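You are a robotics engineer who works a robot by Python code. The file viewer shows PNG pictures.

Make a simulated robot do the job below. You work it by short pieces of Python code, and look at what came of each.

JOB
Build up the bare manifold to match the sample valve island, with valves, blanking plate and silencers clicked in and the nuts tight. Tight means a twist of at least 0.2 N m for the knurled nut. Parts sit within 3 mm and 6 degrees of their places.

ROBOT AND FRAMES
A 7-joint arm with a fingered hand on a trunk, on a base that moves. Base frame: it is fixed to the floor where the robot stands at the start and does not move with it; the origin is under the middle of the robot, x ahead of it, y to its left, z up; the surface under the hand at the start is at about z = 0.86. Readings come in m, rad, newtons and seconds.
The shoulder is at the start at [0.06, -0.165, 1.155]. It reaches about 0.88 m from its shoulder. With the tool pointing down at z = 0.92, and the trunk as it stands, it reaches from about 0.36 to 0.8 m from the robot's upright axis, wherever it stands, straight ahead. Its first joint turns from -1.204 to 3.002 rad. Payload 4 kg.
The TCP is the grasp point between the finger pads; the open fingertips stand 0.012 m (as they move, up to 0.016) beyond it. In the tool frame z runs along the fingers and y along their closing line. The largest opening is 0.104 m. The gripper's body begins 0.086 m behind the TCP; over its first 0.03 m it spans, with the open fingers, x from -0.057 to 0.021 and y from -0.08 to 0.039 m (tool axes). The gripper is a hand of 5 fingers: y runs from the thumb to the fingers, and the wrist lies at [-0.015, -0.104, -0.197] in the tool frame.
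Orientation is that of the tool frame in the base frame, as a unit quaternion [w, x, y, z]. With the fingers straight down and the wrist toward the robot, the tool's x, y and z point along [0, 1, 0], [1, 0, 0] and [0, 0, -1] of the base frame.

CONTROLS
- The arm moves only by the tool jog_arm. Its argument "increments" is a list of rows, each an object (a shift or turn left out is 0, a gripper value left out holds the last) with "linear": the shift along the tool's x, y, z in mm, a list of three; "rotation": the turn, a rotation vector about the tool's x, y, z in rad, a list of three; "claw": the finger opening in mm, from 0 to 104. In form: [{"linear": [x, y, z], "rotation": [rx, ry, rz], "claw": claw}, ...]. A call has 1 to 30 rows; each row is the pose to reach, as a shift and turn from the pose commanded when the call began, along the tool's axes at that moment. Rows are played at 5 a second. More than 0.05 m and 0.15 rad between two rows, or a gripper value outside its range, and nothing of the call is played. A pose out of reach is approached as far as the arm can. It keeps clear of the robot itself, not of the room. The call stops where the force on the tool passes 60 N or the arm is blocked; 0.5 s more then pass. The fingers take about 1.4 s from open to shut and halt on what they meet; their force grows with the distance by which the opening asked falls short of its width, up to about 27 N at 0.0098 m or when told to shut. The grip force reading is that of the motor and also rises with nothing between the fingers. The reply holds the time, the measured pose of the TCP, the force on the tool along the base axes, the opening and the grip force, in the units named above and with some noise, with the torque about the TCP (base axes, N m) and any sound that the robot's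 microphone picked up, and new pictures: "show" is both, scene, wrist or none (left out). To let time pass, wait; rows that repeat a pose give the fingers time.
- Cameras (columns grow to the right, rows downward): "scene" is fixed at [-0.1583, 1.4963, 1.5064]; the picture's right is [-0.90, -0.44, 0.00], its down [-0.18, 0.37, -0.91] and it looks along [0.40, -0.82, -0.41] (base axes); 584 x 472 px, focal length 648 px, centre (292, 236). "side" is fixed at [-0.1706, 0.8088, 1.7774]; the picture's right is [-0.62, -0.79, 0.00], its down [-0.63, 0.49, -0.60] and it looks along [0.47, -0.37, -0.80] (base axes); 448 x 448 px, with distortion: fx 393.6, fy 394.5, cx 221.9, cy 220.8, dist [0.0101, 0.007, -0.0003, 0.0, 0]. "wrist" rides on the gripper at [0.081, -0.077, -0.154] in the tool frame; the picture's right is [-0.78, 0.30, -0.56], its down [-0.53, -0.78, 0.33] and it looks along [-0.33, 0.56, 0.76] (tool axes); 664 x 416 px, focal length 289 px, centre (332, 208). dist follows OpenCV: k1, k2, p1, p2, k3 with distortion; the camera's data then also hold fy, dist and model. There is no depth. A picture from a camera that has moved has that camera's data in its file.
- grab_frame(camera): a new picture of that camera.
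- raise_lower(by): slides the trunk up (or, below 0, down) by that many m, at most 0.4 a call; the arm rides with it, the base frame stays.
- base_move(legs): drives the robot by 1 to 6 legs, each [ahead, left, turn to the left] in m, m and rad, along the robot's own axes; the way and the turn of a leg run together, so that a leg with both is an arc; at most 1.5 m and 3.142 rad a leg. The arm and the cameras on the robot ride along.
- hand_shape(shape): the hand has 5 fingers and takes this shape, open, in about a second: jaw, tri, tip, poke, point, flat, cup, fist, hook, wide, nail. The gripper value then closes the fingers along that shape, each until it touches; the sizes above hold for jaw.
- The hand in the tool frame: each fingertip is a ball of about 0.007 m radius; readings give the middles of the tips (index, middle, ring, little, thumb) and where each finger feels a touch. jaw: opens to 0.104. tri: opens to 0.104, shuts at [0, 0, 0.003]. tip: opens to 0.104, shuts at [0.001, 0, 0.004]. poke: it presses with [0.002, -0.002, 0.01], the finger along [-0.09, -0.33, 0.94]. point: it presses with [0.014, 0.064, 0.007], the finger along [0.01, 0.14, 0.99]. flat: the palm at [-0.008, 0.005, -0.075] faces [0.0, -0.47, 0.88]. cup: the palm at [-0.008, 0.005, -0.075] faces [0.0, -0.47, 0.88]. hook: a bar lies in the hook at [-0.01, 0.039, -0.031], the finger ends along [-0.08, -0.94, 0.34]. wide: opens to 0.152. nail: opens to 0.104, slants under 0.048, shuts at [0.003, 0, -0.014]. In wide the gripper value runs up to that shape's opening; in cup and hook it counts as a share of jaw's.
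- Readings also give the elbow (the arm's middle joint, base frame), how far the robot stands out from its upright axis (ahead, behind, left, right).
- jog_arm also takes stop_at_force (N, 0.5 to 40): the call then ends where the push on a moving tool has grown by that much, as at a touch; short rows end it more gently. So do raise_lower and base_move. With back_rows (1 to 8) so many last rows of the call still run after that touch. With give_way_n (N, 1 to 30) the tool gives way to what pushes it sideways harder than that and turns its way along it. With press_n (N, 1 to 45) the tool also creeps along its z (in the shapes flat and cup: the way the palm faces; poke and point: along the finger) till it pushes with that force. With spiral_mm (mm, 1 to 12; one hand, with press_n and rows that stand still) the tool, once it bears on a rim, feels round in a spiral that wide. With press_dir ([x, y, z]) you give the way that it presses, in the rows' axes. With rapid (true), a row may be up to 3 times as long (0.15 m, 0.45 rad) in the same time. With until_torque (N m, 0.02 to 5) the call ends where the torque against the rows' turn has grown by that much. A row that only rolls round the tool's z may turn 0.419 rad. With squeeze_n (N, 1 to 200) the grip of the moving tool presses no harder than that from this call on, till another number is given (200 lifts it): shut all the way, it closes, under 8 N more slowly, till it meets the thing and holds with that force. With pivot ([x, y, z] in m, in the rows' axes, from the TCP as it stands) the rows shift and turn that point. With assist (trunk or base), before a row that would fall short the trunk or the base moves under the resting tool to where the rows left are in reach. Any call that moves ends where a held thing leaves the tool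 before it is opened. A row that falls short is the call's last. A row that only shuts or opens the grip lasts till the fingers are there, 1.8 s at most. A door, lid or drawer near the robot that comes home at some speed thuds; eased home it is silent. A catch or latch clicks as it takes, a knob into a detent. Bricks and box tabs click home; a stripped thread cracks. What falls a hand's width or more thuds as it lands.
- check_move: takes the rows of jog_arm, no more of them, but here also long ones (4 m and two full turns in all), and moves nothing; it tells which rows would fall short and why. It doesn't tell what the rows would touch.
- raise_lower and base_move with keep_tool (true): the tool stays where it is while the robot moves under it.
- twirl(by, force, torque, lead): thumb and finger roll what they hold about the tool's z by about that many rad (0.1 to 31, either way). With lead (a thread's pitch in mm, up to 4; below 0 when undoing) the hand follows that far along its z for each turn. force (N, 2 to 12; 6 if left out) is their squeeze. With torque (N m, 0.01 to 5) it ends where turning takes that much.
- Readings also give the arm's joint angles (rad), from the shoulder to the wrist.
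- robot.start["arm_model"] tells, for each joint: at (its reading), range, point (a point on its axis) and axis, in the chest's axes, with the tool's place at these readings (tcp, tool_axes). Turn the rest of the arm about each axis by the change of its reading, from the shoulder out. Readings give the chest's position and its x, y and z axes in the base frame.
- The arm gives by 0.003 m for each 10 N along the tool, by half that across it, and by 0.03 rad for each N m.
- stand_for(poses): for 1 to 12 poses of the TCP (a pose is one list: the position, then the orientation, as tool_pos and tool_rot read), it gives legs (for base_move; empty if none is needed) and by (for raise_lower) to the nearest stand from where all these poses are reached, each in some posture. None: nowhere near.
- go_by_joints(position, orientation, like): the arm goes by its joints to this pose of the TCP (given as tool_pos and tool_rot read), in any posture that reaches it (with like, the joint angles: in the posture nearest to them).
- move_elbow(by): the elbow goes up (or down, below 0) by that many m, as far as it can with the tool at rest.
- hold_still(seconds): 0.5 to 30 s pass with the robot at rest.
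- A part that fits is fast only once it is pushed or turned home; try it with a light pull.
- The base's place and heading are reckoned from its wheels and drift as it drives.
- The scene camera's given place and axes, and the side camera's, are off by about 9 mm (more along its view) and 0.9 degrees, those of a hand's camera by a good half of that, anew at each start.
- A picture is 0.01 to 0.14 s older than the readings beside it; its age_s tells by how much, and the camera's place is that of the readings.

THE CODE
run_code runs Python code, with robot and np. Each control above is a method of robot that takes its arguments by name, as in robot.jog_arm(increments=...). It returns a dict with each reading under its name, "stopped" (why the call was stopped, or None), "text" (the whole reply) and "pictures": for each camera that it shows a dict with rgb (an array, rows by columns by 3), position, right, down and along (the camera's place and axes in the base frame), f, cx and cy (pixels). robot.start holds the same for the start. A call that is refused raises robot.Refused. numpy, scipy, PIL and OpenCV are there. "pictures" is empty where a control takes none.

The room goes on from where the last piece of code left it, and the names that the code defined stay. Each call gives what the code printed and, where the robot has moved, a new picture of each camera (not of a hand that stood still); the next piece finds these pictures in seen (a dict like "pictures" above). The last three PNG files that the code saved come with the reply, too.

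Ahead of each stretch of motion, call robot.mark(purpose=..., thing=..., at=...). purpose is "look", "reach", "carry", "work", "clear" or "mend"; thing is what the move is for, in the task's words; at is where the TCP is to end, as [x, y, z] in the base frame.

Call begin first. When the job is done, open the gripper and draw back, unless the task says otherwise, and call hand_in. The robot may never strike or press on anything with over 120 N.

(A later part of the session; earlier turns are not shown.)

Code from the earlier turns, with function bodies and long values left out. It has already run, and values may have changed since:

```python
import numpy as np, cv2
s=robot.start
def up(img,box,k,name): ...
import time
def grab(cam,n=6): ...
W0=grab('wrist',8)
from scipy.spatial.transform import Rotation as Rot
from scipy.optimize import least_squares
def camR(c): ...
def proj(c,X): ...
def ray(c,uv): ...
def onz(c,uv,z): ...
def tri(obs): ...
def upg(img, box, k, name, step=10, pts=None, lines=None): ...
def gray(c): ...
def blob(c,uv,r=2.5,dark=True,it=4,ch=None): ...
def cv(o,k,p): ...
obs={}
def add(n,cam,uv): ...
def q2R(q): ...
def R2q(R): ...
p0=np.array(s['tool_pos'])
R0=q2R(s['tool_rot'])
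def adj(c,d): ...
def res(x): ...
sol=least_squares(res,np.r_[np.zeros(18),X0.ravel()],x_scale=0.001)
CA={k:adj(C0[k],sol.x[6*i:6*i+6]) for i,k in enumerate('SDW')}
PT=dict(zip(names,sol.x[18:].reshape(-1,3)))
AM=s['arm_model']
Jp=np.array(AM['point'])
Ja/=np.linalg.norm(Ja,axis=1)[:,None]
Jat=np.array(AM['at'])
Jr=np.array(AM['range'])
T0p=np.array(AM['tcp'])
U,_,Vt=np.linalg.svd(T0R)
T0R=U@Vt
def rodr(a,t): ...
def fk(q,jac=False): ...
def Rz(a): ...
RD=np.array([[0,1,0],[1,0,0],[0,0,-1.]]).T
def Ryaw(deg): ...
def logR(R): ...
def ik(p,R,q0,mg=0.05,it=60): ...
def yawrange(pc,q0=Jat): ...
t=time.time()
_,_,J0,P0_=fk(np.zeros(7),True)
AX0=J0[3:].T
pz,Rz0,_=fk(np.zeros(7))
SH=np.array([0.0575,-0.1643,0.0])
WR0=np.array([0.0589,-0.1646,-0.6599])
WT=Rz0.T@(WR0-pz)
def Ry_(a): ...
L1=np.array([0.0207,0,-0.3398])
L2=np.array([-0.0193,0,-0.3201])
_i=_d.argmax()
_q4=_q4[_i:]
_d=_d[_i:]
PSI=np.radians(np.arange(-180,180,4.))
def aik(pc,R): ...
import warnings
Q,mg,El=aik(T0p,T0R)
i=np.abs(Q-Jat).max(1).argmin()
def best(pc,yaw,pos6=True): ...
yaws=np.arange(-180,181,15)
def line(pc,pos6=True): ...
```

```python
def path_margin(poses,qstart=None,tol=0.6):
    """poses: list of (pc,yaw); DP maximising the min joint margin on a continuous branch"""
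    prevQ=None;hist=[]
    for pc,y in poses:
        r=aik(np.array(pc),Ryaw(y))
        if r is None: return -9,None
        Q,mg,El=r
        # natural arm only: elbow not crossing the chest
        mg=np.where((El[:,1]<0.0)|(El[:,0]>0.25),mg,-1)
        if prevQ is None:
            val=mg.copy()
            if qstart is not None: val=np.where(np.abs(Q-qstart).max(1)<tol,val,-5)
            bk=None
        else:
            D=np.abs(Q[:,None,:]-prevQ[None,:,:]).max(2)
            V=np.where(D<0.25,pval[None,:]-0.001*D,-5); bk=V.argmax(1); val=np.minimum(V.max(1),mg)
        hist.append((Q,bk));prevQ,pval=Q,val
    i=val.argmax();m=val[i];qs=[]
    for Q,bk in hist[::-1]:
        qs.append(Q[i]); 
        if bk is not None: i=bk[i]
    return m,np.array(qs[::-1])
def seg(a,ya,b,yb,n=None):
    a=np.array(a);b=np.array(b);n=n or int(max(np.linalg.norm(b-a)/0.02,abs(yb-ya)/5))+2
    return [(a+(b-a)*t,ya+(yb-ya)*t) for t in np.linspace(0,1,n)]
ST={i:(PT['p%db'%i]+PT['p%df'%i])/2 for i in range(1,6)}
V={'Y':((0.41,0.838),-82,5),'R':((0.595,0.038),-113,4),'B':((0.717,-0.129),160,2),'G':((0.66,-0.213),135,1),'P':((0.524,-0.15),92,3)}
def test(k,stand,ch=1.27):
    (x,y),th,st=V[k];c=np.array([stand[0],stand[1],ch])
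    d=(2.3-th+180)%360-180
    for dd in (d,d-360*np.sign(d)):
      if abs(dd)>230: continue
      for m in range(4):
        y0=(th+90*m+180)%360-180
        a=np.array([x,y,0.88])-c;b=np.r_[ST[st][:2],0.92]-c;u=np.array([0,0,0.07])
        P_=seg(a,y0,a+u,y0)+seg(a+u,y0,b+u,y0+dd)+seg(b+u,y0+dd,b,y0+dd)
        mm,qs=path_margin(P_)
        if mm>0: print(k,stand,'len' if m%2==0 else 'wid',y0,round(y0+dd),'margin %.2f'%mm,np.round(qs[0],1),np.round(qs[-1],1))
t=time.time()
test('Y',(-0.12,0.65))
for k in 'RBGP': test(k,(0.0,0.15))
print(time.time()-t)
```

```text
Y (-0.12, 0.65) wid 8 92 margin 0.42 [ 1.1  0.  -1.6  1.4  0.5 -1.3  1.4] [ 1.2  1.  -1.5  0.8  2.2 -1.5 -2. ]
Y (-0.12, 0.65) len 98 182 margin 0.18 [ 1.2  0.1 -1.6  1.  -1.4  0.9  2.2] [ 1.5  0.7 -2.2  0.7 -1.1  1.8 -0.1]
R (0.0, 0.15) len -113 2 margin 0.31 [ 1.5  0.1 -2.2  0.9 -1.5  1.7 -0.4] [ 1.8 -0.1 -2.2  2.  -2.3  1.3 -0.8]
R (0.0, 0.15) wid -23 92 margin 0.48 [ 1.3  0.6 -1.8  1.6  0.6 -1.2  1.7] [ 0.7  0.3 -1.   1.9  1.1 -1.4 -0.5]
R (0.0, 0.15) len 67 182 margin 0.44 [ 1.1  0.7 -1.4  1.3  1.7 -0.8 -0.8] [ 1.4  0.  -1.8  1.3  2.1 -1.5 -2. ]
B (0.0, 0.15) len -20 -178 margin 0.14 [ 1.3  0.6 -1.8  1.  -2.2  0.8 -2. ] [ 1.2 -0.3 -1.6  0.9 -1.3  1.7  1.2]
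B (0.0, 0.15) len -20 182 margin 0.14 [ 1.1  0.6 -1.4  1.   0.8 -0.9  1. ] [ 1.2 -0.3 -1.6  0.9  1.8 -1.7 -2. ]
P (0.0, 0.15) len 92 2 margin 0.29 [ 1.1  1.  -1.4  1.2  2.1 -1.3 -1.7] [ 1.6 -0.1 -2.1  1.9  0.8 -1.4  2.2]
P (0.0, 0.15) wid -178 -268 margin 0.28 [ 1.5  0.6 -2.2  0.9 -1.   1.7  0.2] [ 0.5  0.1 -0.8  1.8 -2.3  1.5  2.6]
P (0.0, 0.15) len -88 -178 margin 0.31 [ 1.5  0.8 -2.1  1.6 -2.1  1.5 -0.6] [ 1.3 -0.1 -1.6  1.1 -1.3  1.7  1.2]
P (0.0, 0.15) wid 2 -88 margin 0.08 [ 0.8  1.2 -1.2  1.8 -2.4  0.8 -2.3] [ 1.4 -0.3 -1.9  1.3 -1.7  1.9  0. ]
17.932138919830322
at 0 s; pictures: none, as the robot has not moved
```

```python
def bm(p,yaw,c):
    r=aik(np.array(p)-c,Ryaw(yaw))
    if r is None: return -1
    Q,mg,El=r
    d=np.linalg.norm(np.array(p)-c+Ryaw(yaw)@WT-SH)
    exp7=-1.3-np.radians(yaw)*0.85
    ok=(Q[:,5]>0)&(np.abs(Q[:,6]-exp7)<1.9)&(Q[:,2]<0.3)&(Q[:,0]>0)
    return min(np.where(ok,mg,-1).max(),(0.66-d)*10)
def mv(a,ya,b,yb,c,h=0.06):
    a=np.array(a);b=np.array(b);u=np.array([0,0,h])
    L=[(a,ya)]+seg(a+u,ya,b+u,yb,7)+[(b,yb)]
    return min(bm(p,y,c) for p,y in L)
def Ltasks(c):
    o=[]
    o.append(mv([0.312,0.59,0.875],3,np.r_[ST[5][:2],0.905],2,c))
    o.append(mv([0.31,0.784,0.875],0,np.r_[ST[1][:2],0.905],2,c))
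    o.append(mv([0.293,0.741,0.875],0,np.r_[ST[2][:2],0.905],2,c))
    o.append(mv([0.41,0.838,0.88],-82,np.r_[ST[5][:2],0.92],2,c))
    o.append(mv([0.436,0.666,0.9],0,[0.3986,0.164,0.93],0,c))
    o.append(mv([0.371,0.022,0.875],-50,[0.407,0.213,0.96],-20,c))
    return np.round(o,2)
for ch in (1.2,1.27,1.33):
  for bx in (-0.1,-0.15,-0.2):
    for by in (0.65,0.72,0.78):
        print(ch,bx,by,Ltasks(np.array([bx,by,ch])))
def Rtasks(c):
    o=[]
    o.append(mv([0.595,0.038,0.88],-113,np.r_[ST[4][:2],0.92],2,c))
    o.append(mv([0.717,-0.129,0.88],-20,np.r_[ST[2][:2],0.92],-178,c))
    o.append(mv([0.66,-0.213,0.88],-45,np.r_[ST[1][:2],0.92],-178,c))
    o.append(mv([0.524,-0.15,0.875],-88,np.r_[ST[3][:2],0.91],-178,c))
    o.append(mv([0.524,-0.15,0.875],2,np.r_[ST[3][:2],0.91],-88,c))
    o.append(mv([0.30,-0.31,0.875],-30,np.r_[ST[1][:2],0.96],10,c))
    o.append(mv([0.265,0.386,0.87],30,np.r_[ST[1][:2],0.96],10,c))
    return np.round(o,2)
for ch in (1.2,1.27,1.33):
  for bx in (0.05,0,-0.05):
    for by in (0.15,0.22,0.3):
        print(ch,bx,by,Rtasks(np.array([bx,by,ch])))
```

```text
1.2 -0.1 0.65 [ 0.1   0.21  0.15 -0.05 -0.05  0.53]
1.2 -0.1 0.72 [-1.    0.17  0.1  -1.   -1.    0.4 ]
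1.2 -0.1 0.78 [-1.    0.13  0.05 -1.   -1.   -1.  ]
1.2 -0.15 0.65 [ 0.09  0.38  0.32 -1.   -0.07  0.63]
1.2 -0.15 0.72 [-1.    0.33  0.26 -1.   -1.    0.23]
1.2 -0.15 0.78 [-1.    0.29  0.18 -1.   -1.   -1.  ]
1.2 -0.2 0.65 [ 0.02  0.52  0.49 -1.   -0.14  0.59]
1.2 -0.2 0.72 [-1.    0.51  0.38 -1.   -1.   -1.  ]
1.2 -0.2 0.78 [-1.    0.34  0.12 -1.   -1.   -1.  ]
1.27 -0.1 0.65 [ 0.09  0.27  0.22 -0.13 -0.03  0.64]
1.27 -0.1 0.72 [-1.    0.24  0.18 -1.   -1.    0.49]
1.27 -0.1 0.78 [-1.    0.2   0.14 -1.   -1.   -1.  ]
1.27 -0.15 0.65 [ 0.14  0.41  0.38 -1.   -0.08  0.7 ]
1.27 -0.15 0.72 [-1.    0.36  0.3  -1.   -1.   -1.  ]
1.27 -0.15 0.78 [-1.    0.29  0.2  -1.   -1.   -1.  ]
1.27 -0.2 0.65 [ 0.03  0.44  0.42 -1.   -1.    0.41]
1.27 -0.2 0.72 [-1.    0.41  0.34 -1.   -1.   -1.  ]
1.27 -0.2 0.78 [-1.    0.34  0.17 -1.   -1.   -1.  ]
1.33 -0.1 0.65 [-0.02  0.17  0.13 -1.   -0.    0.51]
1.33 -0.1 0.72 [-1.    0.12  0.08 -1.   -1.    0.33]
1.33 -0.1 0.78 [-1.    0.09  0.04 -1.   -1.   -1.  ]
1.33 -0.15 0.65 [ 0.05  0.27  0.23 -1.   -0.12  0.52]
1.33 -0.15 0.72 [-1.    0.22  0.18 -1.   -1.   -1.  ]
1.33 -0.15 0.78 [-1.    0.19  0.09 -1.   -1.   -1.  ]
1.33 -0.2 0.65 [-0.03  0.36  0.32 -1.   -1.    0.19]
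1.33 -0.2 0.72 [-1.    0.31  0.24 -1.   -1.   -1.  ]
1.33 -0.2 0.78 [-1.    0.25  0.17 -1.   -1.   -1.  ]
1.2 0.05 0.15 [ 0.25  0.22  0.05  0.29  0.07 -1.    0.12]
1.2 0.05 0.22 [ 0.07  0.32  0.28  0.28  0.04 -1.    0.14]
1.2 0.05 0.3 [-0.1   0.3   0.28  0.25 -0.3  -1.   -0.1 ]
1.2 0 0.15 [ 0.27  0.17 -0.02  0.31  0.08 -1.    0.2 ]
1.2 0 0.22 [ 0.19  0.29  0.24  0.28  0.24 -1.    0.2 ]
1.2 0 0.3 [ 0.05  0.29  0.3   0.25  0.06 -0.15 -0.03]
1.2 -0.05 0.15 [ 0.15  0.08 -1.    0.25  0.07 -0.06  0.23]
1.2 -0.05 0.22 [ 0.27  0.2   0.16  0.29  0.23 -0.03  0.28]
1.2 -0.05 0.3 [ 0.2  -1.    0.12  0.27  0.    0.01  0.07]
1.27 0.05 0.15 [ 0.29  0.2   0.03  0.34  0.07 -1.    0.15]
1.27 0.05 0.22 [ 0.12  0.34  0.27  0.31  0.19 -1.    0.17]
1.27 0.05 0.3 [-0.04  0.35  0.33  0.31 -0.28 -1.    0.01]
1.27 0 0.15 [ 0.32  0.14 -0.06  0.31  0.08 -0.13  0.19]
1.27 0 0.22 [ 0.23  0.33  0.22  0.33  0.23 -0.12  0.21]
1.27 0 0.3 [ 0.1   0.23  0.34  0.32  0.11 -0.09  0.07]
1.27 -0.05 0.15 [-1.    0.02 -1.    0.22  0.07  0.01  0.23]
1.27 -0.05 0.22 [ 0.1   0.03  0.12  0.33  0.23 -0.26  0.24]
1.27 -0.05 0.3 [ 0.16 -1.   -1.    0.31 -0.02  0.06  0.07]
1.33 0.05 0.15 [ 0.34  0.18 -0.01  0.33  0.07 -0.26  0.17]
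1.33 0.05 0.22 [ 0.2   0.37  0.24  0.36  0.17 -0.18  0.14]
1.33 0.05 0.3 [ 0.04  0.37  0.37  0.35  0.13 -0.2   0.07]
1.33 0 0.15 [ 0.23  0.1  -0.18  0.27  0.07 -0.12  0.13]
1.33 0 0.22 [ 0.25  0.28  0.18  0.38  0.23 -0.1   0.12]
1.33 0 0.3 [ 0.09 -1.    0.17  0.38  0.18 -0.01 -0.03]
1.33 -0.05 0.15 [-1.   -1.   -1.    0.15  0.06 -0.19  0.18]
1.33 -0.05 0.22 [-1.   -1.    0.04  0.37  0.22 -0.01  0.14]
1.33 -0.05 0.3 [-1.   -1.   -1.    0.37 -0.12  0.12 -0.03]
at 0 s; pictures: none, as the robot has not moved
```

```python
def bm2(p,yaw,st):
    bx,by,hd,ch=st
    pc=Rz(-np.radians(hd))@(np.array(p)-[bx,by,ch]); yw=yaw-hd
    R=Ryaw(yw); r=aik(pc,R)
    if r is None: return -1
    Q,mg,El=r
    W=pc+R@WT; d=np.linalg.norm(W-SH); az=np.arctan2(pc[1]-SH[1],pc[0]-SH[0])
    exp7=-1.9-(np.radians(yw)-az)*0.85
    ok=(Q[:,5]>0)&(np.abs(Q[:,6]-exp7)<1.9)&(Q[:,2]<0.3)&(Q[:,0]>0)
    return min(np.where(ok,mg,-1).max(),(0.66-d)*10)
def L2tasks(st):
    T=[([0.312,0.59,0.875],3),([0.312,0.59,0.95],3),([0.31,0.784,0.875],0),([0.293,0.741,0.95],0),(np.r_[ST[5][:2],0.9],2),(np.r_[ST[5][:2],0.95],2),(np.r_[ST[3][:2],0.95],2),(np.r_[ST[1][:2],0.95],2),([0.41,0.838,0.875],-82),([0.41,0.838,0.96],-82)]
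    return np.array([bm2(p,y,st) for p,y in T])
out=[]
for ch in (1.2,1.25,1.3):
 for hd in (0,15,30):
  for bx in (-0.05,-0.1,-0.15,-0.2,-0.25):
    for by in (0.5,0.55,0.6,0.65):
        m=L2tasks((bx,by,hd,ch)); out.append((m.min(),m[:-2].min(),(bx,by,hd,ch),np.round(m,2)))
out.sort(key=lambda a:-a[0])
for o in out[:6]: print(o)
out.sort(key=lambda a:-a[1])
for o in out[:6]: print(o)
```

```text
(np.float64(0.09817223333607905), np.float64(0.125866752908264), (-0.2, 0.6, 30, 1.2), array([0.25, 0.17, 0.53, 0.38, 0.2 , 0.13, 0.58, 0.43, 0.1 , 0.21]))
(np.float64(0.07246182673320867), np.float64(0.07246182673320867), (-0.15, 0.65, 15, 1.25), array([0.12, 0.15, 0.43, 0.34, 0.14, 0.07, 0.6 , 0.43, 0.21, 0.22]))
(np.float64(0.07046075747390579), np.float64(0.07364192817227311), (-0.1, 0.55, 30, 1.3), array([0.07, 0.09, 0.43, 0.41, 0.33, 0.46, 0.29, 0.13, 0.07, 0.26]))
(np.float64(0.06460590358724572), np.float64(0.06460590358724572), (-0.15, 0.6, 30, 1.25), array([0.1 , 0.06, 0.46, 0.3 , 0.59, 0.47, 0.46, 0.3 , 0.31, 0.27]))
(np.float64(0.05769769018090587), np.float64(0.05769769018090587), (-0.1, 0.6, 15, 1.25), array([0.14, 0.06, 0.48, 0.35, 0.63, 0.57, 0.35, 0.22, 0.09, 0.12]))
(np.float64(0.05666120949218478), np.float64(0.08352178518201958), (-0.15, 0.55, 30, 1.2), array([0.16, 0.08, 0.53, 0.4 , 0.52, 0.44, 0.33, 0.22, 0.06, 0.17]))
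(np.float64(-1.0), np.float64(0.4617507385624333), (-0.25, 0.5, 30, 1.2), array([ 0.46,  0.47,  0.63,  0.6 ,  0.73,  0.63,  0.62,  0.57, -1.  , -1.  ]))
(np.float64(-1.0), np.float64(0.4284097116284716), (-0.2, 0.5, 15, 1.2), array([ 0.48,  0.48,  0.43,  0.53,  0.66,  0.58,  0.54,  0.51, -1.  , -1.  ]))
(np.float64(-1.0), np.float64(0.4213202834922982), (-0.25, 0.5, 15, 1.2), array([ 0.52,  0.63,  0.42,  0.56,  0.59,  0.53,  0.73,  0.68, -1.  , -1.  ]))
(np.float64(-1.0), np.float64(0.3985655328947231), (-0.2, 0.5, 15, 1.25), array([ 0.4 ,  0.51,  0.4 ,  0.53,  0.62,  0.66,  0.56,  0.51, -1.  , -1.  ]))
(np.float64(-1.0), np.float64(0.39454939102922865), (-0.25, 0.5, 15, 1.25), array([ 0.45,  0.56,  0.39,  0.55,  0.64,  0.59,  0.65,  0.59, -1.  , -1.  ]))
(np.float64(-1.0), np.float64(0.3897989916715816), (-0.25, 0.55, 15, 1.25), array([ 0.39,  0.53,  0.52,  0.62,  0.46,  0.39,  0.72,  0.61, -1.  , -1.  ]))
at 0 s; pictures: none, as the robot has not moved
```

```python
for st in [(-0.18,0.5,0,1.2),(-0.2,0.5,0,1.155),(-0.2,0.5,0,1.2),(-0.2,0.55,0,1.2),(-0.22,0.55,0,1.2),(-0.22,0.55,0,1.155),(-0.2,0.53,0,1.24),(-0.2,0.53,8,1.2)]:
    print(st,np.round(L2tasks(st),2), round(bm2([0.434,0.726,0.9],10,st),2))
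for uv in [(447,447),(447,330),(300,447),(200,447)]: print(onz(CA['D'],uv,0))
print(W0['r'].keys())
print(robot.stand_for(poses=[[0.31,0.784,0.877]+R2q(Ryaw(0)),[0.312,0.59,0.877]+R2q(Ryaw(3)),[0.395,0.213,0.9]+R2q(Ryaw(2))]))
```

```text
(-0.18, 0.5, 0, 1.2) [ 0.52  0.58  0.12  0.25  0.7   0.65  0.61  0.6  -1.   -1.  ] 0.27
(-0.2, 0.5, 0, 1.155) [ 0.62  0.63  0.12  0.26  0.62  0.58  0.67  0.66 -1.   -1.  ] 0.25
(-0.2, 0.5, 0, 1.2) [ 0.53  0.65  0.11  0.26  0.66  0.62  0.69  0.66 -1.   -1.  ] 0.23
(-0.2, 0.55, 0, 1.2) [ 0.49  0.55  0.27  0.4   0.5   0.46  0.72  0.66 -1.   -1.  ] 0.4
(-0.22, 0.55, 0, 1.2) [ 0.51  0.62  0.26  0.4   0.48  0.42  0.71  0.71 -1.   -1.  ] 0.36
(-0.22, 0.55, 0, 1.155) [ 0.6   0.6   0.27  0.4   0.43  0.38  0.67  0.73 -1.   -1.  ] 0.37
(-0.2, 0.53, 0, 1.24) [ 0.45  0.58  0.2   0.35  0.62  0.58  0.67  0.6  -1.   -1.  ] 0.32
(-0.2, 0.53, 8, 1.2) [ 0.48  0.49  0.37  0.49  0.56  0.52  0.62  0.58 -1.   -1.  ] 0.53
[-0.5512 -0.0149  0.    ]
[-0.2855 -0.4386  0.    ]
[-0.1936  0.4366  0.    ]
[0.0526 0.7441 0.    ]
dict_keys(['stopped', 'text', 'taken', 'pictures'])
{'stopped': None, 'text': 'legs: [[0.0, 0.525, 0.0]]\nby: 0.0', 'legs': [[0.0, 0.525, 0.0]], 'by': 0.0, 'pictures': {}}
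at 0 s; pictures: scene, wrist, side
```

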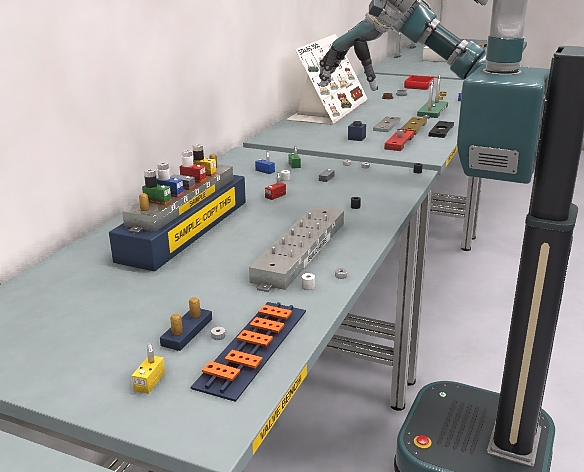

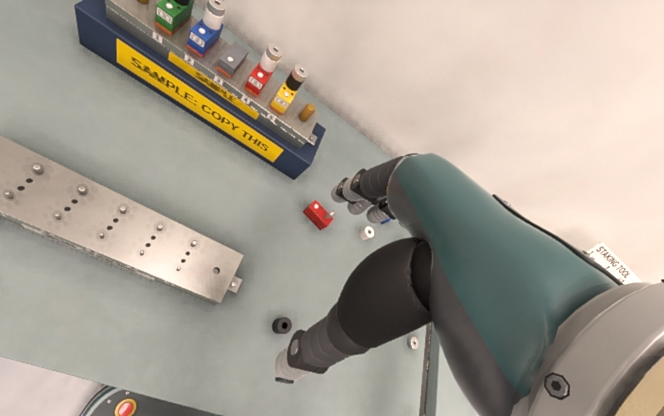

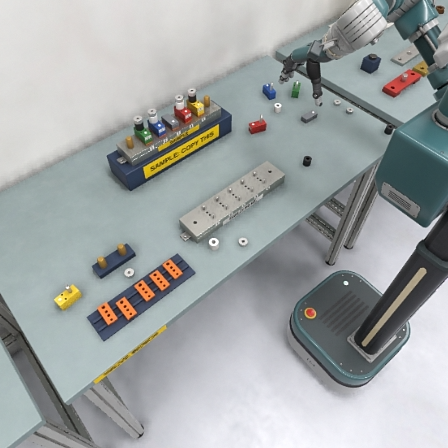

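```python
LOG=[];CUR={}
def upd(r,show=True):
    if 'tool_pos' in r:
        CUR.update(r); CUR['p']=np.array(r['tool_pos']); CUR['R']=q2R(r['tool_rot']); LOG.append({k:v for k,v in r.items() if k!='pictures'})
    if show: brief(r)
    return r
def yawof(R): return np.degrees(np.arctan2(R[1,1],R[0,1]))
def brief(r):
    R=q2R(r['tool_rot'])
    ex={k:v for k,v in r.items() if k not in ('stopped','text','time','tool_pos','tool_rot','force','ft_torque','width','grasp_force','shape','fingertips','joint angles','elbow','trunk travel left (down, up)','robot x, y, heading','stands out','chest position','chest axes','pictures')}
    print('t%.1f'%r['time'],'p',np.array(r['tool_pos']),'yaw %.1f'%yawof(R),'tilt',np.round(np.degrees(R[:2,2]),2),'F',r['force'],'T',r['ft_torque'],'w',r['width'],'g',r['grasp_force'],'q',np.round(r['joint angles'],2),'STOP:%s'%r['stopped'] if r['stopped'] else '',ex if ex else '')
upd(s)
robot.mark(purpose='reach',thing='gasket',at=[0.312,0.590,0.877])
r=upd(robot.base_move(legs=[[-0.19,0.56,0]]));print(r['text'])
r=upd(robot.hand_shape(shape='tri'));print(r['text'])
```

```text
t0.0 p [0.3527 0.1478 1.2014] yaw 0.1 tilt [-0.08  0.08] F [-0.4, 0.0, -0.6] T [-0.01, 0.02, 0.04] w 0.1037 g 0.1 q [ 2.11  0.05 -1.22  1.86 -1.58  1.94 -1.36]  {'arm_model': {'at': [2.10609, 0.04869, -1.21719, 1.85598, -1.58301, 1.93487, -1.3563], 'range': [[-1.15192, 2.96706], [-0.40143, 2.56563], [-2.56563, 2.56563], [0.03491, 2.51327], [-2.86234, 2.86234], [-2.00713, 2.00713], [-3.00197, 3.00197]], 'point': [[0.0575, -0.0943, 0.0001], [0.0575, -0.1643, 0.0001], [0.145, -0.1692, 0.0523], [0.3465, -0.162, 0.1804], [0.3239, -0.0642, 0.2087], [0.2426, 0.1345, 0.2443], [0.2758, 0.1345, 0.2005]], 'axis': [[0.0, -1.0, 0.0006], [0.5119, -0.0005, -0.859], [0.858, -0.0484, 0.5113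], [-0.4947, -0.3453, 0.7975], [-0.3738, 0.913, 0.1635], [-0.7785, -0.213, -0.5905], [0.6043, 0.0001, -0.7967]], 'slides': [False, False, False, False, False, False, False], 'tcp': [0.3476, 0.1495, 0.0474], 'tool_axes': [[-0.0001, 1.0, 0.0], [1.0, 0.0001, 0.0031], [0.0031, 0.0, -1.0]]}}
t3.6 p [0.1651 0.7167 1.2012] yaw -0.3 tilt [-0.16  0.16] F [0.7, -0.2, -0.5] T [0.02, 0.01, 0.01] w 0.1037 g 0.2 q [ 2.1   0.05 -1.22  1.86 -1.58  1.93 -1.36]  
time: 3.6
tool_pos: [0.1651, 0.7167, 1.2012]
tool_rot: [-0.002, 0.709, 0.705, 0.0]
force: [0.7, -0.2, -0.5]
ft_torque: [0.02, 0.01, 0.01]
width: 0.1037
grasp_force: 0.2
shape: jaw
fingertips: [[0.0056, 0.0579, 0.0025], [-0.0109, 0.0593, 0.0041], [-0.0278, 0.059, 0.0006], [-0.0431, 0.0572, -0.0185], [-0.0002, -0.0594, 0.002]]
joint angles: [2.105, 0.051, -1.216, 1.857, -1.583, 1.934, -1.356]
elbow: [0.1573, 0.4082, 1.3358]
trunk travel left (down, up): [-0.65, 0.26]
robot x, y, heading: [-0.1879, 0.5713, -0.002]
stands out: [0.431, 0.24, 0.24, 0.24]
chest position: [-0.1852, 0.5702, 1.1555]
chest axes: [[1.0, -0.0057, -0.0025], [0.0057, 1.0, 0.0013], [0.0025, -0.0013, 1.0]]
t4.5 p [0.1644 0.7177 1.2008] yaw -0.3 tilt [-0.08  0.08] F [1.0, -1.2, -0.3] T [0.01, -0.02, 0.01] w 0.102 g 0.1 q [ 2.1   0.05 -1.22  1.86 -1.58  1.94 -1.36]  
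time: 4.5
tool_pos: [0.1644, 0.7177, 1.2008]
tool_rot: [-0.001, 0.709, 0.705, 0.0]
force: [1.0, -1.2, -0.3]
ft_torque: [0.01, -0.02, 0.01]
width: 0.102
grasp_force: 0.1
shape: tri
fingertips: [[0.0096, 0.0586, 0.0031], [-0.0088, 0.0583, 0.0039], [-0.0252, -0.008, -0.0516], [-0.0369, -0.0092, -0.0565], [-0.0002, -0.0594, 0.002]]
joint angles: [2.105, 0.049, -1.216, 1.857, -1.583, 1.936, -1.356]
elbow: [0.1558, 0.4089, 1.3351]
trunk travel left (down, up): [-0.65, 0.26]
robot x, y, heading: [-0.1881, 0.5717, -0.002]
stands out: [0.43, 0.24, 0.24, 0.24]
chest position: [-0.1867, 0.5716, 1.155]
chest axes: [[1.0, -0.0056, -0.0021], [0.0056, 1.0, 0.0006], [0.0021, -0.0006, 1.0]]
at 5 s; pictures: scene, wrist, side
```

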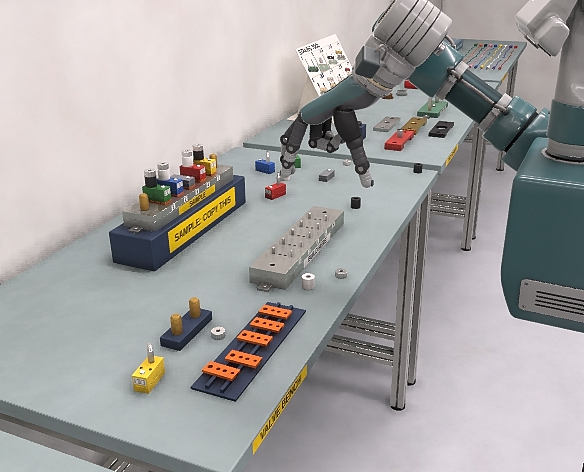

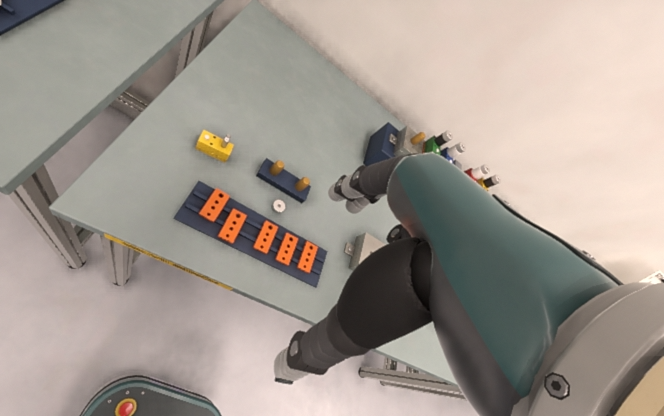

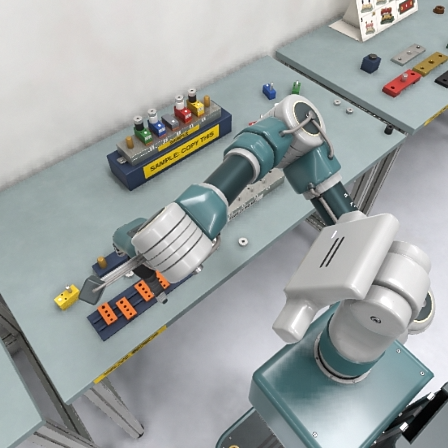

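```python
VIEWS=[]
def view(n=4,stand=None,store=True):
    c=grab('wrist',n); c.pop('r'); c['R0']=camR(c); c['p0']=c['position'].copy(); c['stand']=STAND if stand is None else stand; c['obs']={}
    c['tp']=CUR['p'].copy(); c['tR']=CUR['R'].copy(); c['tips']=np.array(CUR['fingertips']); c['w']=CUR['width']
    if store: VIEWS.append(c)
    return c
STAND=1
W0['R0']=camR(W0);W0['p0']=W0['position'].copy();W0['stand']=0;W0['obs']={n:o['W'] for n,o in obs.items() if 'W' in o};W0['tp']=p0;W0['tR']=R0;W0['tips']=np.array(s['fingertips']);VIEWS.append(W0)
v=view()
print(v['tR'].T@(v['p0']-v['tp']),v['tR'].T@v['R0'])
print(seen['wrist']['position'],v['p0'],seen['wrist']['along'],v['along'])
HE=np.r_[W0['R0'].T@sol.x[12:15],W0['R0'].T@sol.x[15:18]]; print(HE)
SO={0:np.zeros(3),1:np.zeros(3)}
def mapcam(v,he=None,so=None,dv=None):
    he=HE if he is None else he; so=SO[v['stand']] if so is None else so
    R=v['R0'];p=v['p0']
    if dv is not None:
        dR=Rot.from_rotvec(dv[3:]).as_matrix(); R=dR@R; p=v['tp']+dR@(p-v['tp'])+dv[:3]
    p=p+R@he[:3]; R=R@Rot.from_rotvec(he[3:6]).as_matrix()
    Z=Rz(so[2]); c0=np.array([0.4,0.3,0]); p=Z@(p-c0)+c0+[so[0],so[1],0]; R=Z@R
    c={k:v[k] for k in ('f','cx','cy','avg','rgb')}; c['position']=p;c['R']=R
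    if len(he)>6: c['f']=v['f']*(1+he[6])
    return c
c=mapcam(v)
nm=[n for n in PT if n[0]=='g' or n in('nB','yh1','yh2','dotY','s1','s2','tFR','tFL','tBL')]
upg(v['rgb'],(165,115,385,300),6,'a.png',pts=proj(c,[PT[n] for n in nm]),step=20)
```

```text
[ 0.0814 -0.0772 -0.1545] [[-0.776  -0.5355 -0.3331]
 [ 0.2971 -0.7764  0.5558]
 [-0.5563  0.3324  0.7616]]
[0.0879 0.7993 1.3555] [0.0879 0.7993 1.3555] [ 0.5529 -0.3352 -0.7628] [ 0.5529 -0.3352 -0.7628]
[ 0.0051 -0.0011  0.0016 -0.0003  0.0004  0.004 ]
at 5 s; pictures: a.png
```

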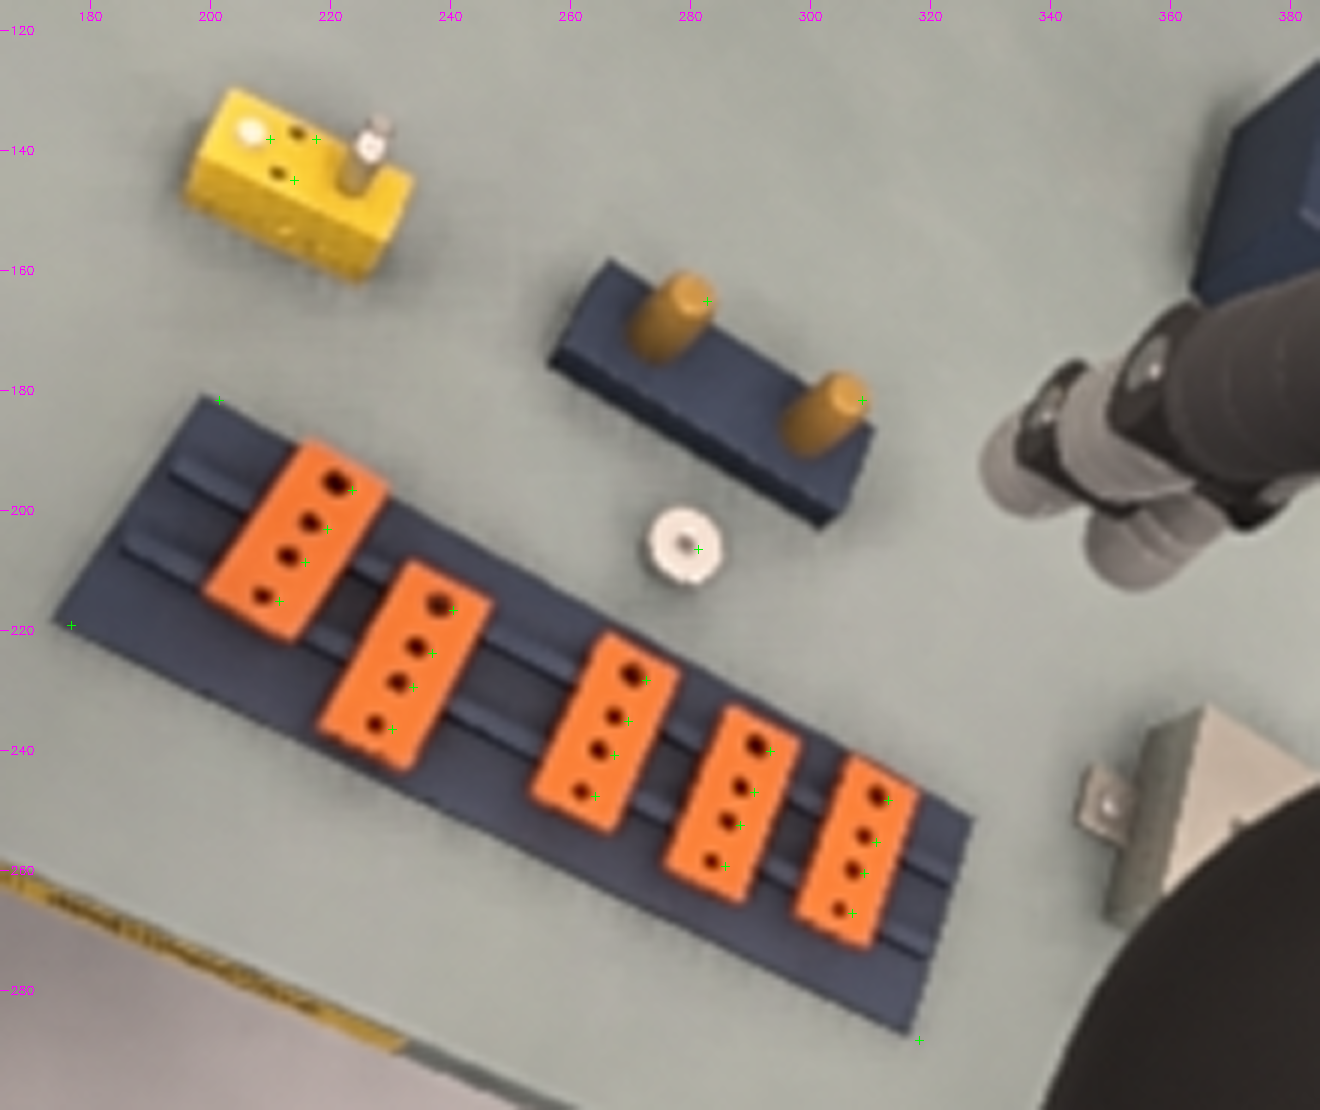

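```python
for n in nm:
    uv=proj(c,PT[n])[0]+[-2.5,-1]
    if n[0]=='g': v['obs'][n]=blob(v,uv,r=2.6,ch=0)
    elif n in('nB','yh1','yh2'): v['obs'][n]=blob(v,uv,r=2.2,ch=0)
v['obs']['tFR']=cv((165,115),6,(910,1036));v['obs']['tFL']=cv((165,115),6,(51,619));v['obs']['tBL']=cv((165,115),6,(203,393))
v['obs']['s1']=cv((165,115),6,(845,393));v['obs']['s2']=cv((165,115),6,(691,292));v['obs']['dotY']=cv((165,115),6,(251,131))
def minjerk(t): return t*t*(3-2*t)
from scipy.spatial.transform import Slerp
def plan(wps,p=None,R=None,claw0=None,vmax=0.036,wmax=0.125,blend=0.03,acc=0.016,vend=None):
    """wps: list of (pos, yaw or R, claw or None). Returns list of absolute (p,R,claw) rows; corners rounded, eased speed."""
    p=CUR['p'] if p is None else p; R=CUR['R'] if R is None else R
    y0=yawof(R)
    K=[(np.array(p),y0,claw0)]
    for w in wps: K.append((np.array(w[0],float),w[1],w[2] if len(w)>2 else None))
    # bring the start yaw to the wanted sheet
    if 'yaw' in CUR: K[0]=(K[0][0],CUR['yaw']+((y0-CUR['yaw']+180)%360-180),claw0)
    cl=[k[2] for k in K]
    for i in range(1,len(cl)):
        if cl[i] is None: cl[i]=cl[i-1]
    useclaw=cl[-1] is not None
    if useclaw:
        c0=CUR.get('claw',CUR['width']*1000)
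        cl=[c0 if x is None else x for x in cl]
    else: cl=[0]*len(cl)
    sc=vmax/wmax
    X=np.array([np.r_[k[0],np.radians(k[1])*sc,c_] for k,c_ in zip(K,cl)])
    pts=[X[0]]
    for i in range(1,len(X)-1):
        a,b,c_=X[i-1],X[i],X[i+1]
        la=np.linalg.norm((b-a)[:4]);lc=np.linalg.norm((c_-b)[:4])
        if la<1e-6 or lc<1e-6: pts.append(b);continue
        d=min(blend,0.5*la,0.5*lc); A=b+(a-b)*d/la;C=b+(c_-b)*d/lc
        for t in np.linspace(0,1,12): pts.append((1-t)**2*A+2*t*(1-t)*b+t*t*C)
    pts.append(X[-1]);pts=np.array(pts)
    dd=np.diff(pts,axis=0); ds=np.maximum(np.linalg.norm(dd[:,:3],axis=1),np.abs(dd[:,3]))+1e-9
    S=np.r_[0,np.cumsum(ds)];Ltot=S[-1]
    n=1
    while True:
        st=np.minimum(vmax,np.minimum((np.arange(n)+0.7)*acc,(np.arange(n)[::-1]+0.5)*acc*0.8))
        if st.sum()>=Ltot: break
        n+=1
    ss=np.cumsum(st)/st.sum()*Ltot
    out=[]
    tilt0=logR(R@Ryaw(y0).T)
    for x in ss:
        q=np.array([np.interp(x,S,pts[:,j]) for j in range(5)])
        Rr=Rot.from_rotvec(tilt0*(1-x/Ltot)).as_matrix()@Ryaw(np.degrees(q[3]/sc))
        out.append((q[:3],Rr,float(q[4]) if useclaw else None,np.degrees(q[3]/sc)))
    return out
def torows(path,p=None,R=None):
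    p=CUR['p'] if p is None else p; R=CUR['R'] if R is None else R
    rows=[]
    for w in path:
        d={'linear':[float(x) for x in R.T@(w[0]-p)*1000],'rotation':[float(x) for x in logR(R.T@w[1])]}
        if w[2] is not None: d['claw']=float(np.clip(w[2],0,104))
        rows.append(d)
    return rows
def run(path,**kw):
    rows=torows(path); assert len(rows)<=30,len(rows)
    r=upd(robot.jog_arm(increments=rows,**kw))
    CUR['yaw']=path[-1][3]+((yawof(CUR['R'])-path[-1][3]+180)%360-180)
    if path[-1][2] is not None: CUR['claw']=path[-1][2]
    print('   err mm',np.round((CUR['p']-path[-1][0])*1000,1))
    return r
def chk(path):
    print(len(path),robot.check_move(increments=torows(path)[:30])['text'])
CUR['yaw']=yawof(CUR['R']);CUR['claw']=104
pth=plan([([0.30,0.597,0.99],3,80),([0.312,0.594,0.925],3,72)])
chk(pth)
```

```text
12 every row is in reach
fingertips at the last pose, as now bent (base frame): [[0.369, 0.606, 0.922], [0.371, 0.588, 0.921], [0.305, 0.569, 0.978], [0.304, 0.557, 0.982], [0.253, 0.591, 0.923]]
at 5 s; pictures: scene, wrist, side
```

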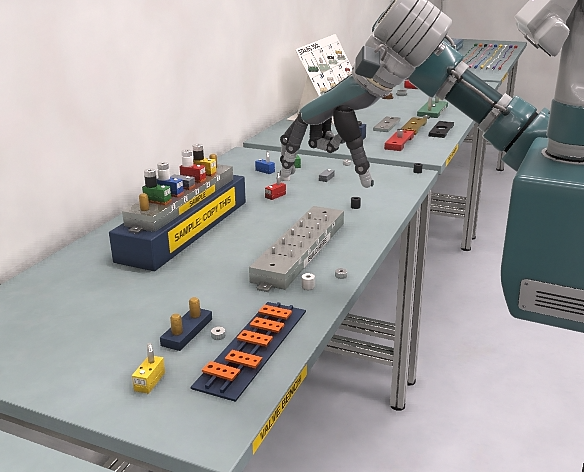

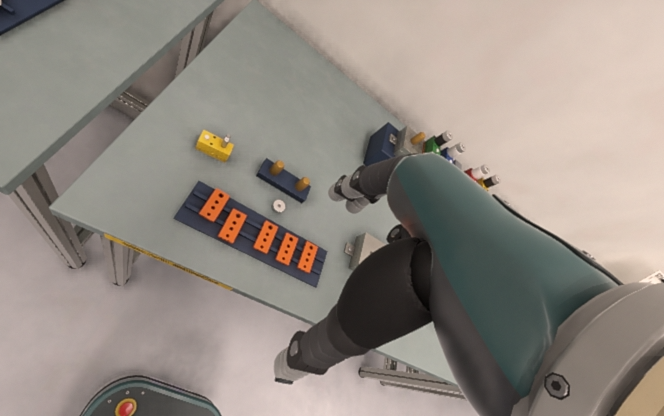

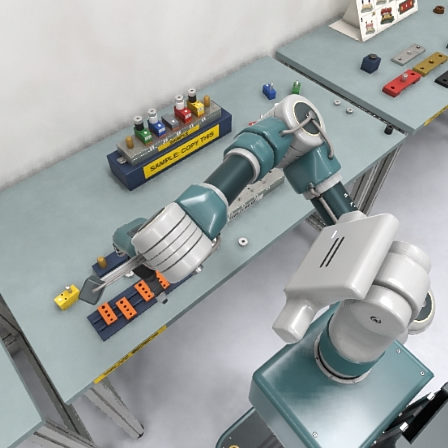

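```python
r=run(pth); print(r['fingertips'],r['chest position'])
v=view(); print(v['tR'].T@(v['p0']-v['tp']))
c=mapcam(v)
upg(v['rgb'],(0,0,664,416),2,'a.png',pts=list(proj(c,[PT[n] for n in PT]))+list(proj(c,v['tips']@v['tR'].T+v['tp'])),step=50)
```

```text
t7.4 p [0.3114 0.5942 0.9236] yaw 2.8 tilt [-0.01  0.32] F [-0.3, 0.3, 0.3] T [-0.03, 0.01, 0.01] w 0.0731 g 0.0 q [ 1.72  0.48 -1.84  2.05 -2.21  1.34 -1.48]  {"joints allow a turn about the tool's z of": [5.061, -1.047]}
   err mm [-0.6  0.2 -1.4]
[[0.0077, 0.0435, 0.0038], [-0.0076, 0.043, 0.0041], [-0.0252, -0.0072, -0.0554], [-0.0372, -0.0095, -0.062], [-0.0007, -0.0441, 0.0033]] [-0.1848, 0.5698, 1.156]
[ 0.0816 -0.0768 -0.1537]
at 7 s; pictures: scene, wrist, side, a.png
```

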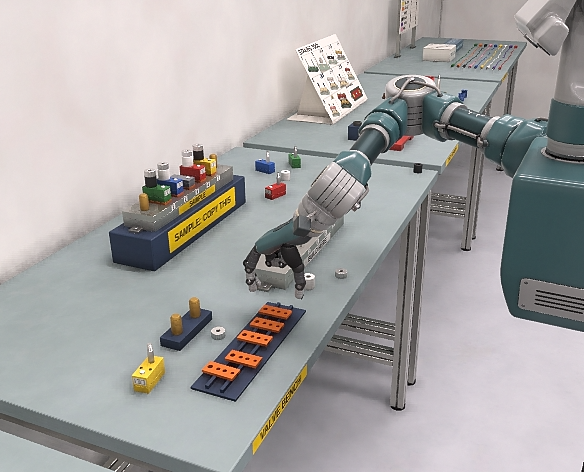

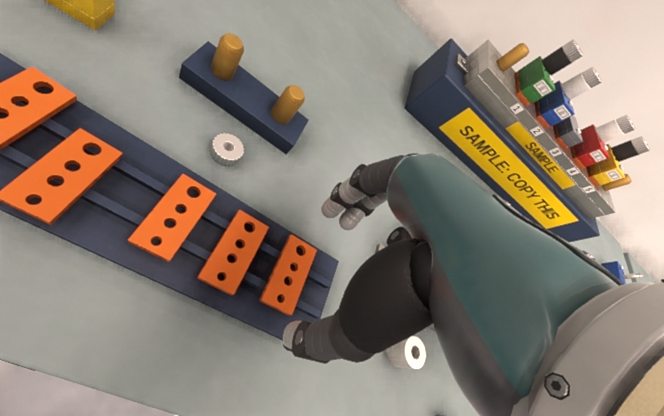

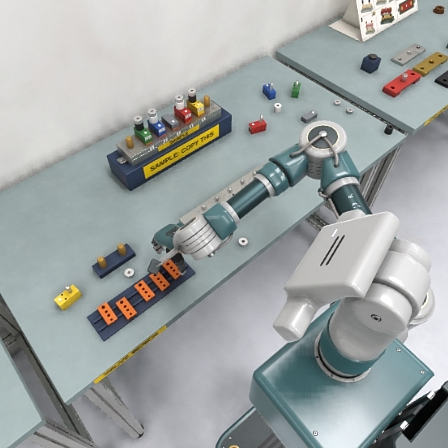

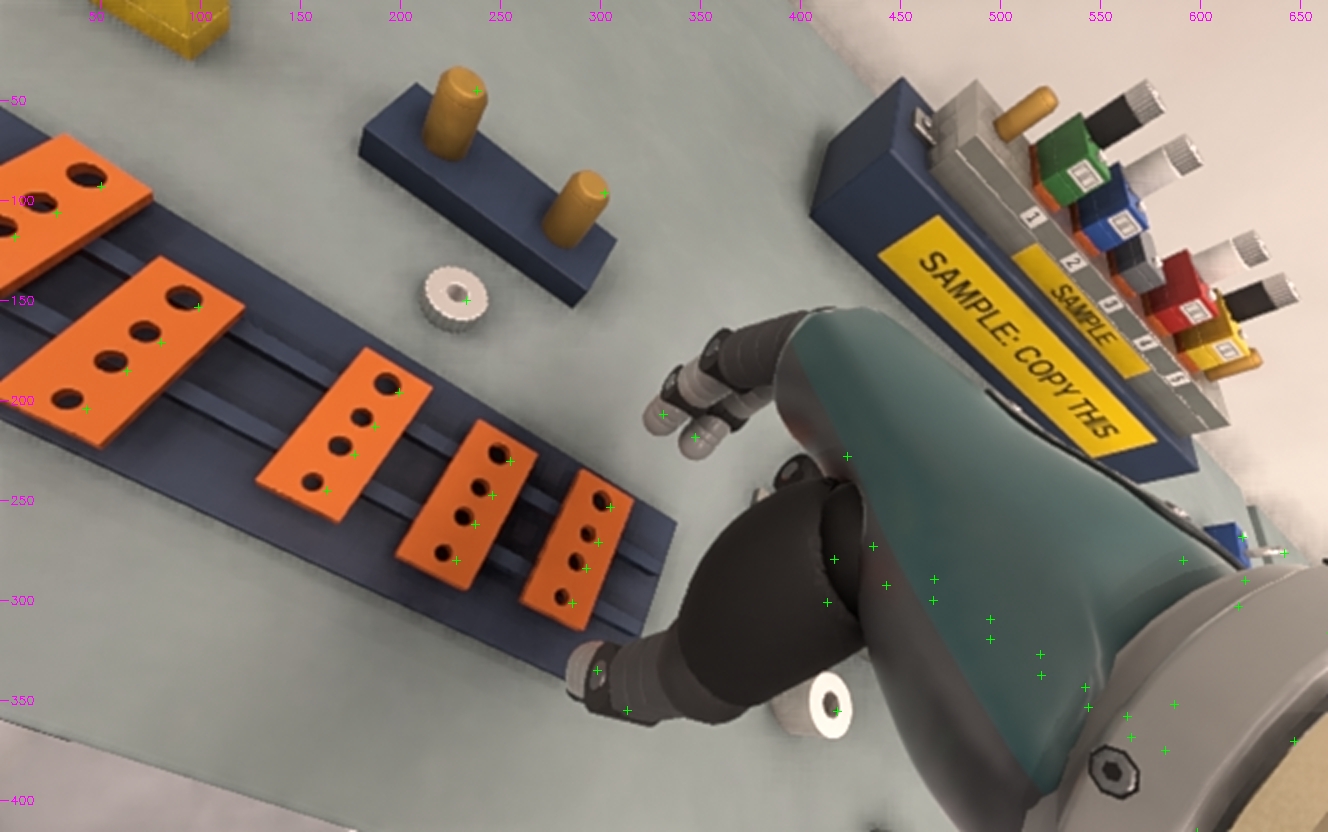

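```python
from scipy.ndimage import map_coordinates, gaussian_filter1d
def samp(c,U):
    a=c['avg']; return np.stack([map_coordinates(a[...,k],[U[...,1]-0.5,U[...,0]-0.5],order=1,mode='nearest') for k in range(3)],-1)
def edges(c,P3,T3,sr=3.0,wt=None,prior=0.0):
    """wt: colour weight vector for signed gradient along the image normal n (n=rot(t)); None -> magnitude"""
    u=proj(c,P3);t=proj(c,P3+T3*1e-4)-u;t/=np.linalg.norm(t,axis=1)[:,None]+1e-12;n=np.c_[t[:,1],-t[:,0]]
    o=np.arange(-sr-1.5,sr+1.51,0.25)
    pr=sum(samp(c,u[:,None,:]+o[None,:,None]*n[:,None,:]+k*t[:,None,:]) for k in(-0.6,0,0.6))/3
    g=gaussian_filter1d(pr,2.0,axis=1,order=1)*4
    m=np.linalg.norm(g,axis=2) if wt is None else g@np.array(wt,float)
    mm=m*np.exp(-0.5*prior*(o/sr)**2)[None]; mm[:,np.abs(o)>sr]=-1e9
    i=mm.argmax(1);ar=np.arange(len(i));a,b,d=m[ar,i-1],m[ar,i],m[ar,i+1]
    den=a-2*b+d; off=o[i]+0.25*np.clip(0.5*(a-d)/np.where(np.abs(den)>1e-9,den,-1e-9),-1,1)
    ok=(b>=a)&(b>=d)&(u[:,0]>3)&(u[:,1]>3)&(u[:,0]<c['avg'].shape[1]-3)&(u[:,1]<c['avg'].shape[0]-3)
    return u+off[:,None]*n,n,b*ok
def circ(x,y,z,r,n=32,a0=0,a1=360):
    a=np.radians(np.linspace(a0,a1,n,endpoint=(a1-a0)<360))
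    return np.c_[x+r*np.cos(a),y+r*np.sin(a),np.full(n,z)],np.c_[-np.sin(a),np.cos(a),np.zeros(n)]
def fitcirc(c,X,r,wt=None,sr=(3,2,1.2),fixr=False,thr=4,a0=0,a1=360):
    x=np.array([X[0],X[1],r]);z=X[2]
    for s_ in sr:
        P3,T3=circ(x[0],x[1],z,x[2],32,a0,a1); e,n,st=edges(c,P3,T3,s_,wt); ok=st>thr
        if ok.sum()<8: return None
        f=lambda y:np.r_[(((proj(c,circ(y[0],y[1],z,y[2],32,a0,a1)[0])-e)*n).sum(1))[ok],(y[2]-r)/(1e-5 if fixr else 2e-3)]
        so=least_squares(f,x,x_scale=1e-3,loss='soft_l1',f_scale=0.3);x=so.x
    return np.array([x[0],x[1],z]),x[2],np.sqrt(np.mean(so.fun[:-1]**2)),ok.mean()
# outward image normal for a ccw circle seen from above is n or -n; test the sign
v['obs']={}
for n in [k for k in PT if k[0]=='g' and k[:3] not in('g5c','g5d')]:
    X=PT[n]+[0.001,0.0048,0]
    f=fitcirc(c,X,0.0033,wt=(-1,0,0),sr=(4,2.5,1.5,1.2)) 
    f2=fitcirc(c,X,0.0033,wt=(1,0,0),sr=(4,2.5,1.5,1.2))
    print(n,f,f2 and f2[1:])
```

```text
g1a (array([0.3339, 0.5956, 0.8753]), np.float64(0.0041893531480464725), np.float64(0.07537623404631896), np.float64(1.0)) None
g1b (array([0.3188, 0.5949, 0.8754]), np.float64(0.0032687080636381815), np.float64(0.11653901121912923), np.float64(1.0)) None
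g1c (array([0.3069, 0.5945, 0.8753]), np.float64(0.0032642060605745813), np.float64(0.08841156784373669), np.float64(1.0)) None
g1d (array([0.2929, 0.5939, 0.8753]), np.float64(0.002845466034689222), np.float64(0.10495768619878566), np.float64(1.0)) None
g2a (array([0.3269, 0.6405, 0.8753]), np.float64(0.004026275685103884), np.float64(0.18304716852937555), np.float64(0.9375)) None
g2b (array([0.3121, 0.6398, 0.8754]), np.float64(0.0032731779812573748), np.float64(0.08723866285441234), np.float64(1.0)) None
g2c (array([0.3001, 0.6393, 0.8753]), np.float64(0.0032384155671799754), np.float64(0.09333193487004708), np.float64(1.0)) None
g2d (array([0.286 , 0.6388, 0.8754]), np.float64(0.0027260832146782615), np.float64(0.09683069114218883), np.float64(1.0)) None
g3a (array([0.3263, 0.6861, 0.8753]), np.float64(0.004237071098743047), np.float64(0.09488510803174076), np.float64(1.0)) None
g3b (array([0.3112, 0.6855, 0.8754]), np.float64(0.0032654174246151708), np.float64(0.06876786148133748), np.float64(1.0)) None
g3c (array([0.2993, 0.685 , 0.8753]), np.float64(0.003344173051540364), np.float64(0.07333326336074061), np.float64(1.0)) None
g3d (array([0.2853, 0.6845, 0.8754]), np.float64(0.002878577164317584), np.float64(0.07241100037441302), np.float64(1.0)) None
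g4a (array([0.314 , 0.7464, 0.8754]), np.float64(0.00428537611552632), np.float64(0.11008094902602596), np.float64(1.0)) None
g4b (array([0.2991, 0.7458, 0.8754]), np.float64(0.003409027217653625), np.float64(0.12699090020499582), np.float64(1.0)) None
g4c (array([0.2871, 0.7453, 0.8753]), np.float64(0.003431204216768992), np.float64(0.10029250273616867), np.float64(1.0)) None
g4d (array([0.2732, 0.7448, 0.8753]), np.float64(0.0029767160084562512), np.float64(0.062391215142680326), np.float64(1.0)) None
g5a (array([0.3306, 0.7884, 0.8753]), np.float64(0.004320995380222439), np.float64(0.10157840232148786), np.float64(1.0)) None
g5b (array([0.3157, 0.7883, 0.8752]), np.float64(0.0034284902366934675), np.float64(0.12284241892557955), np.float64(1.0)) None
at 7 s; pictures: none, as the robot has not moved
```

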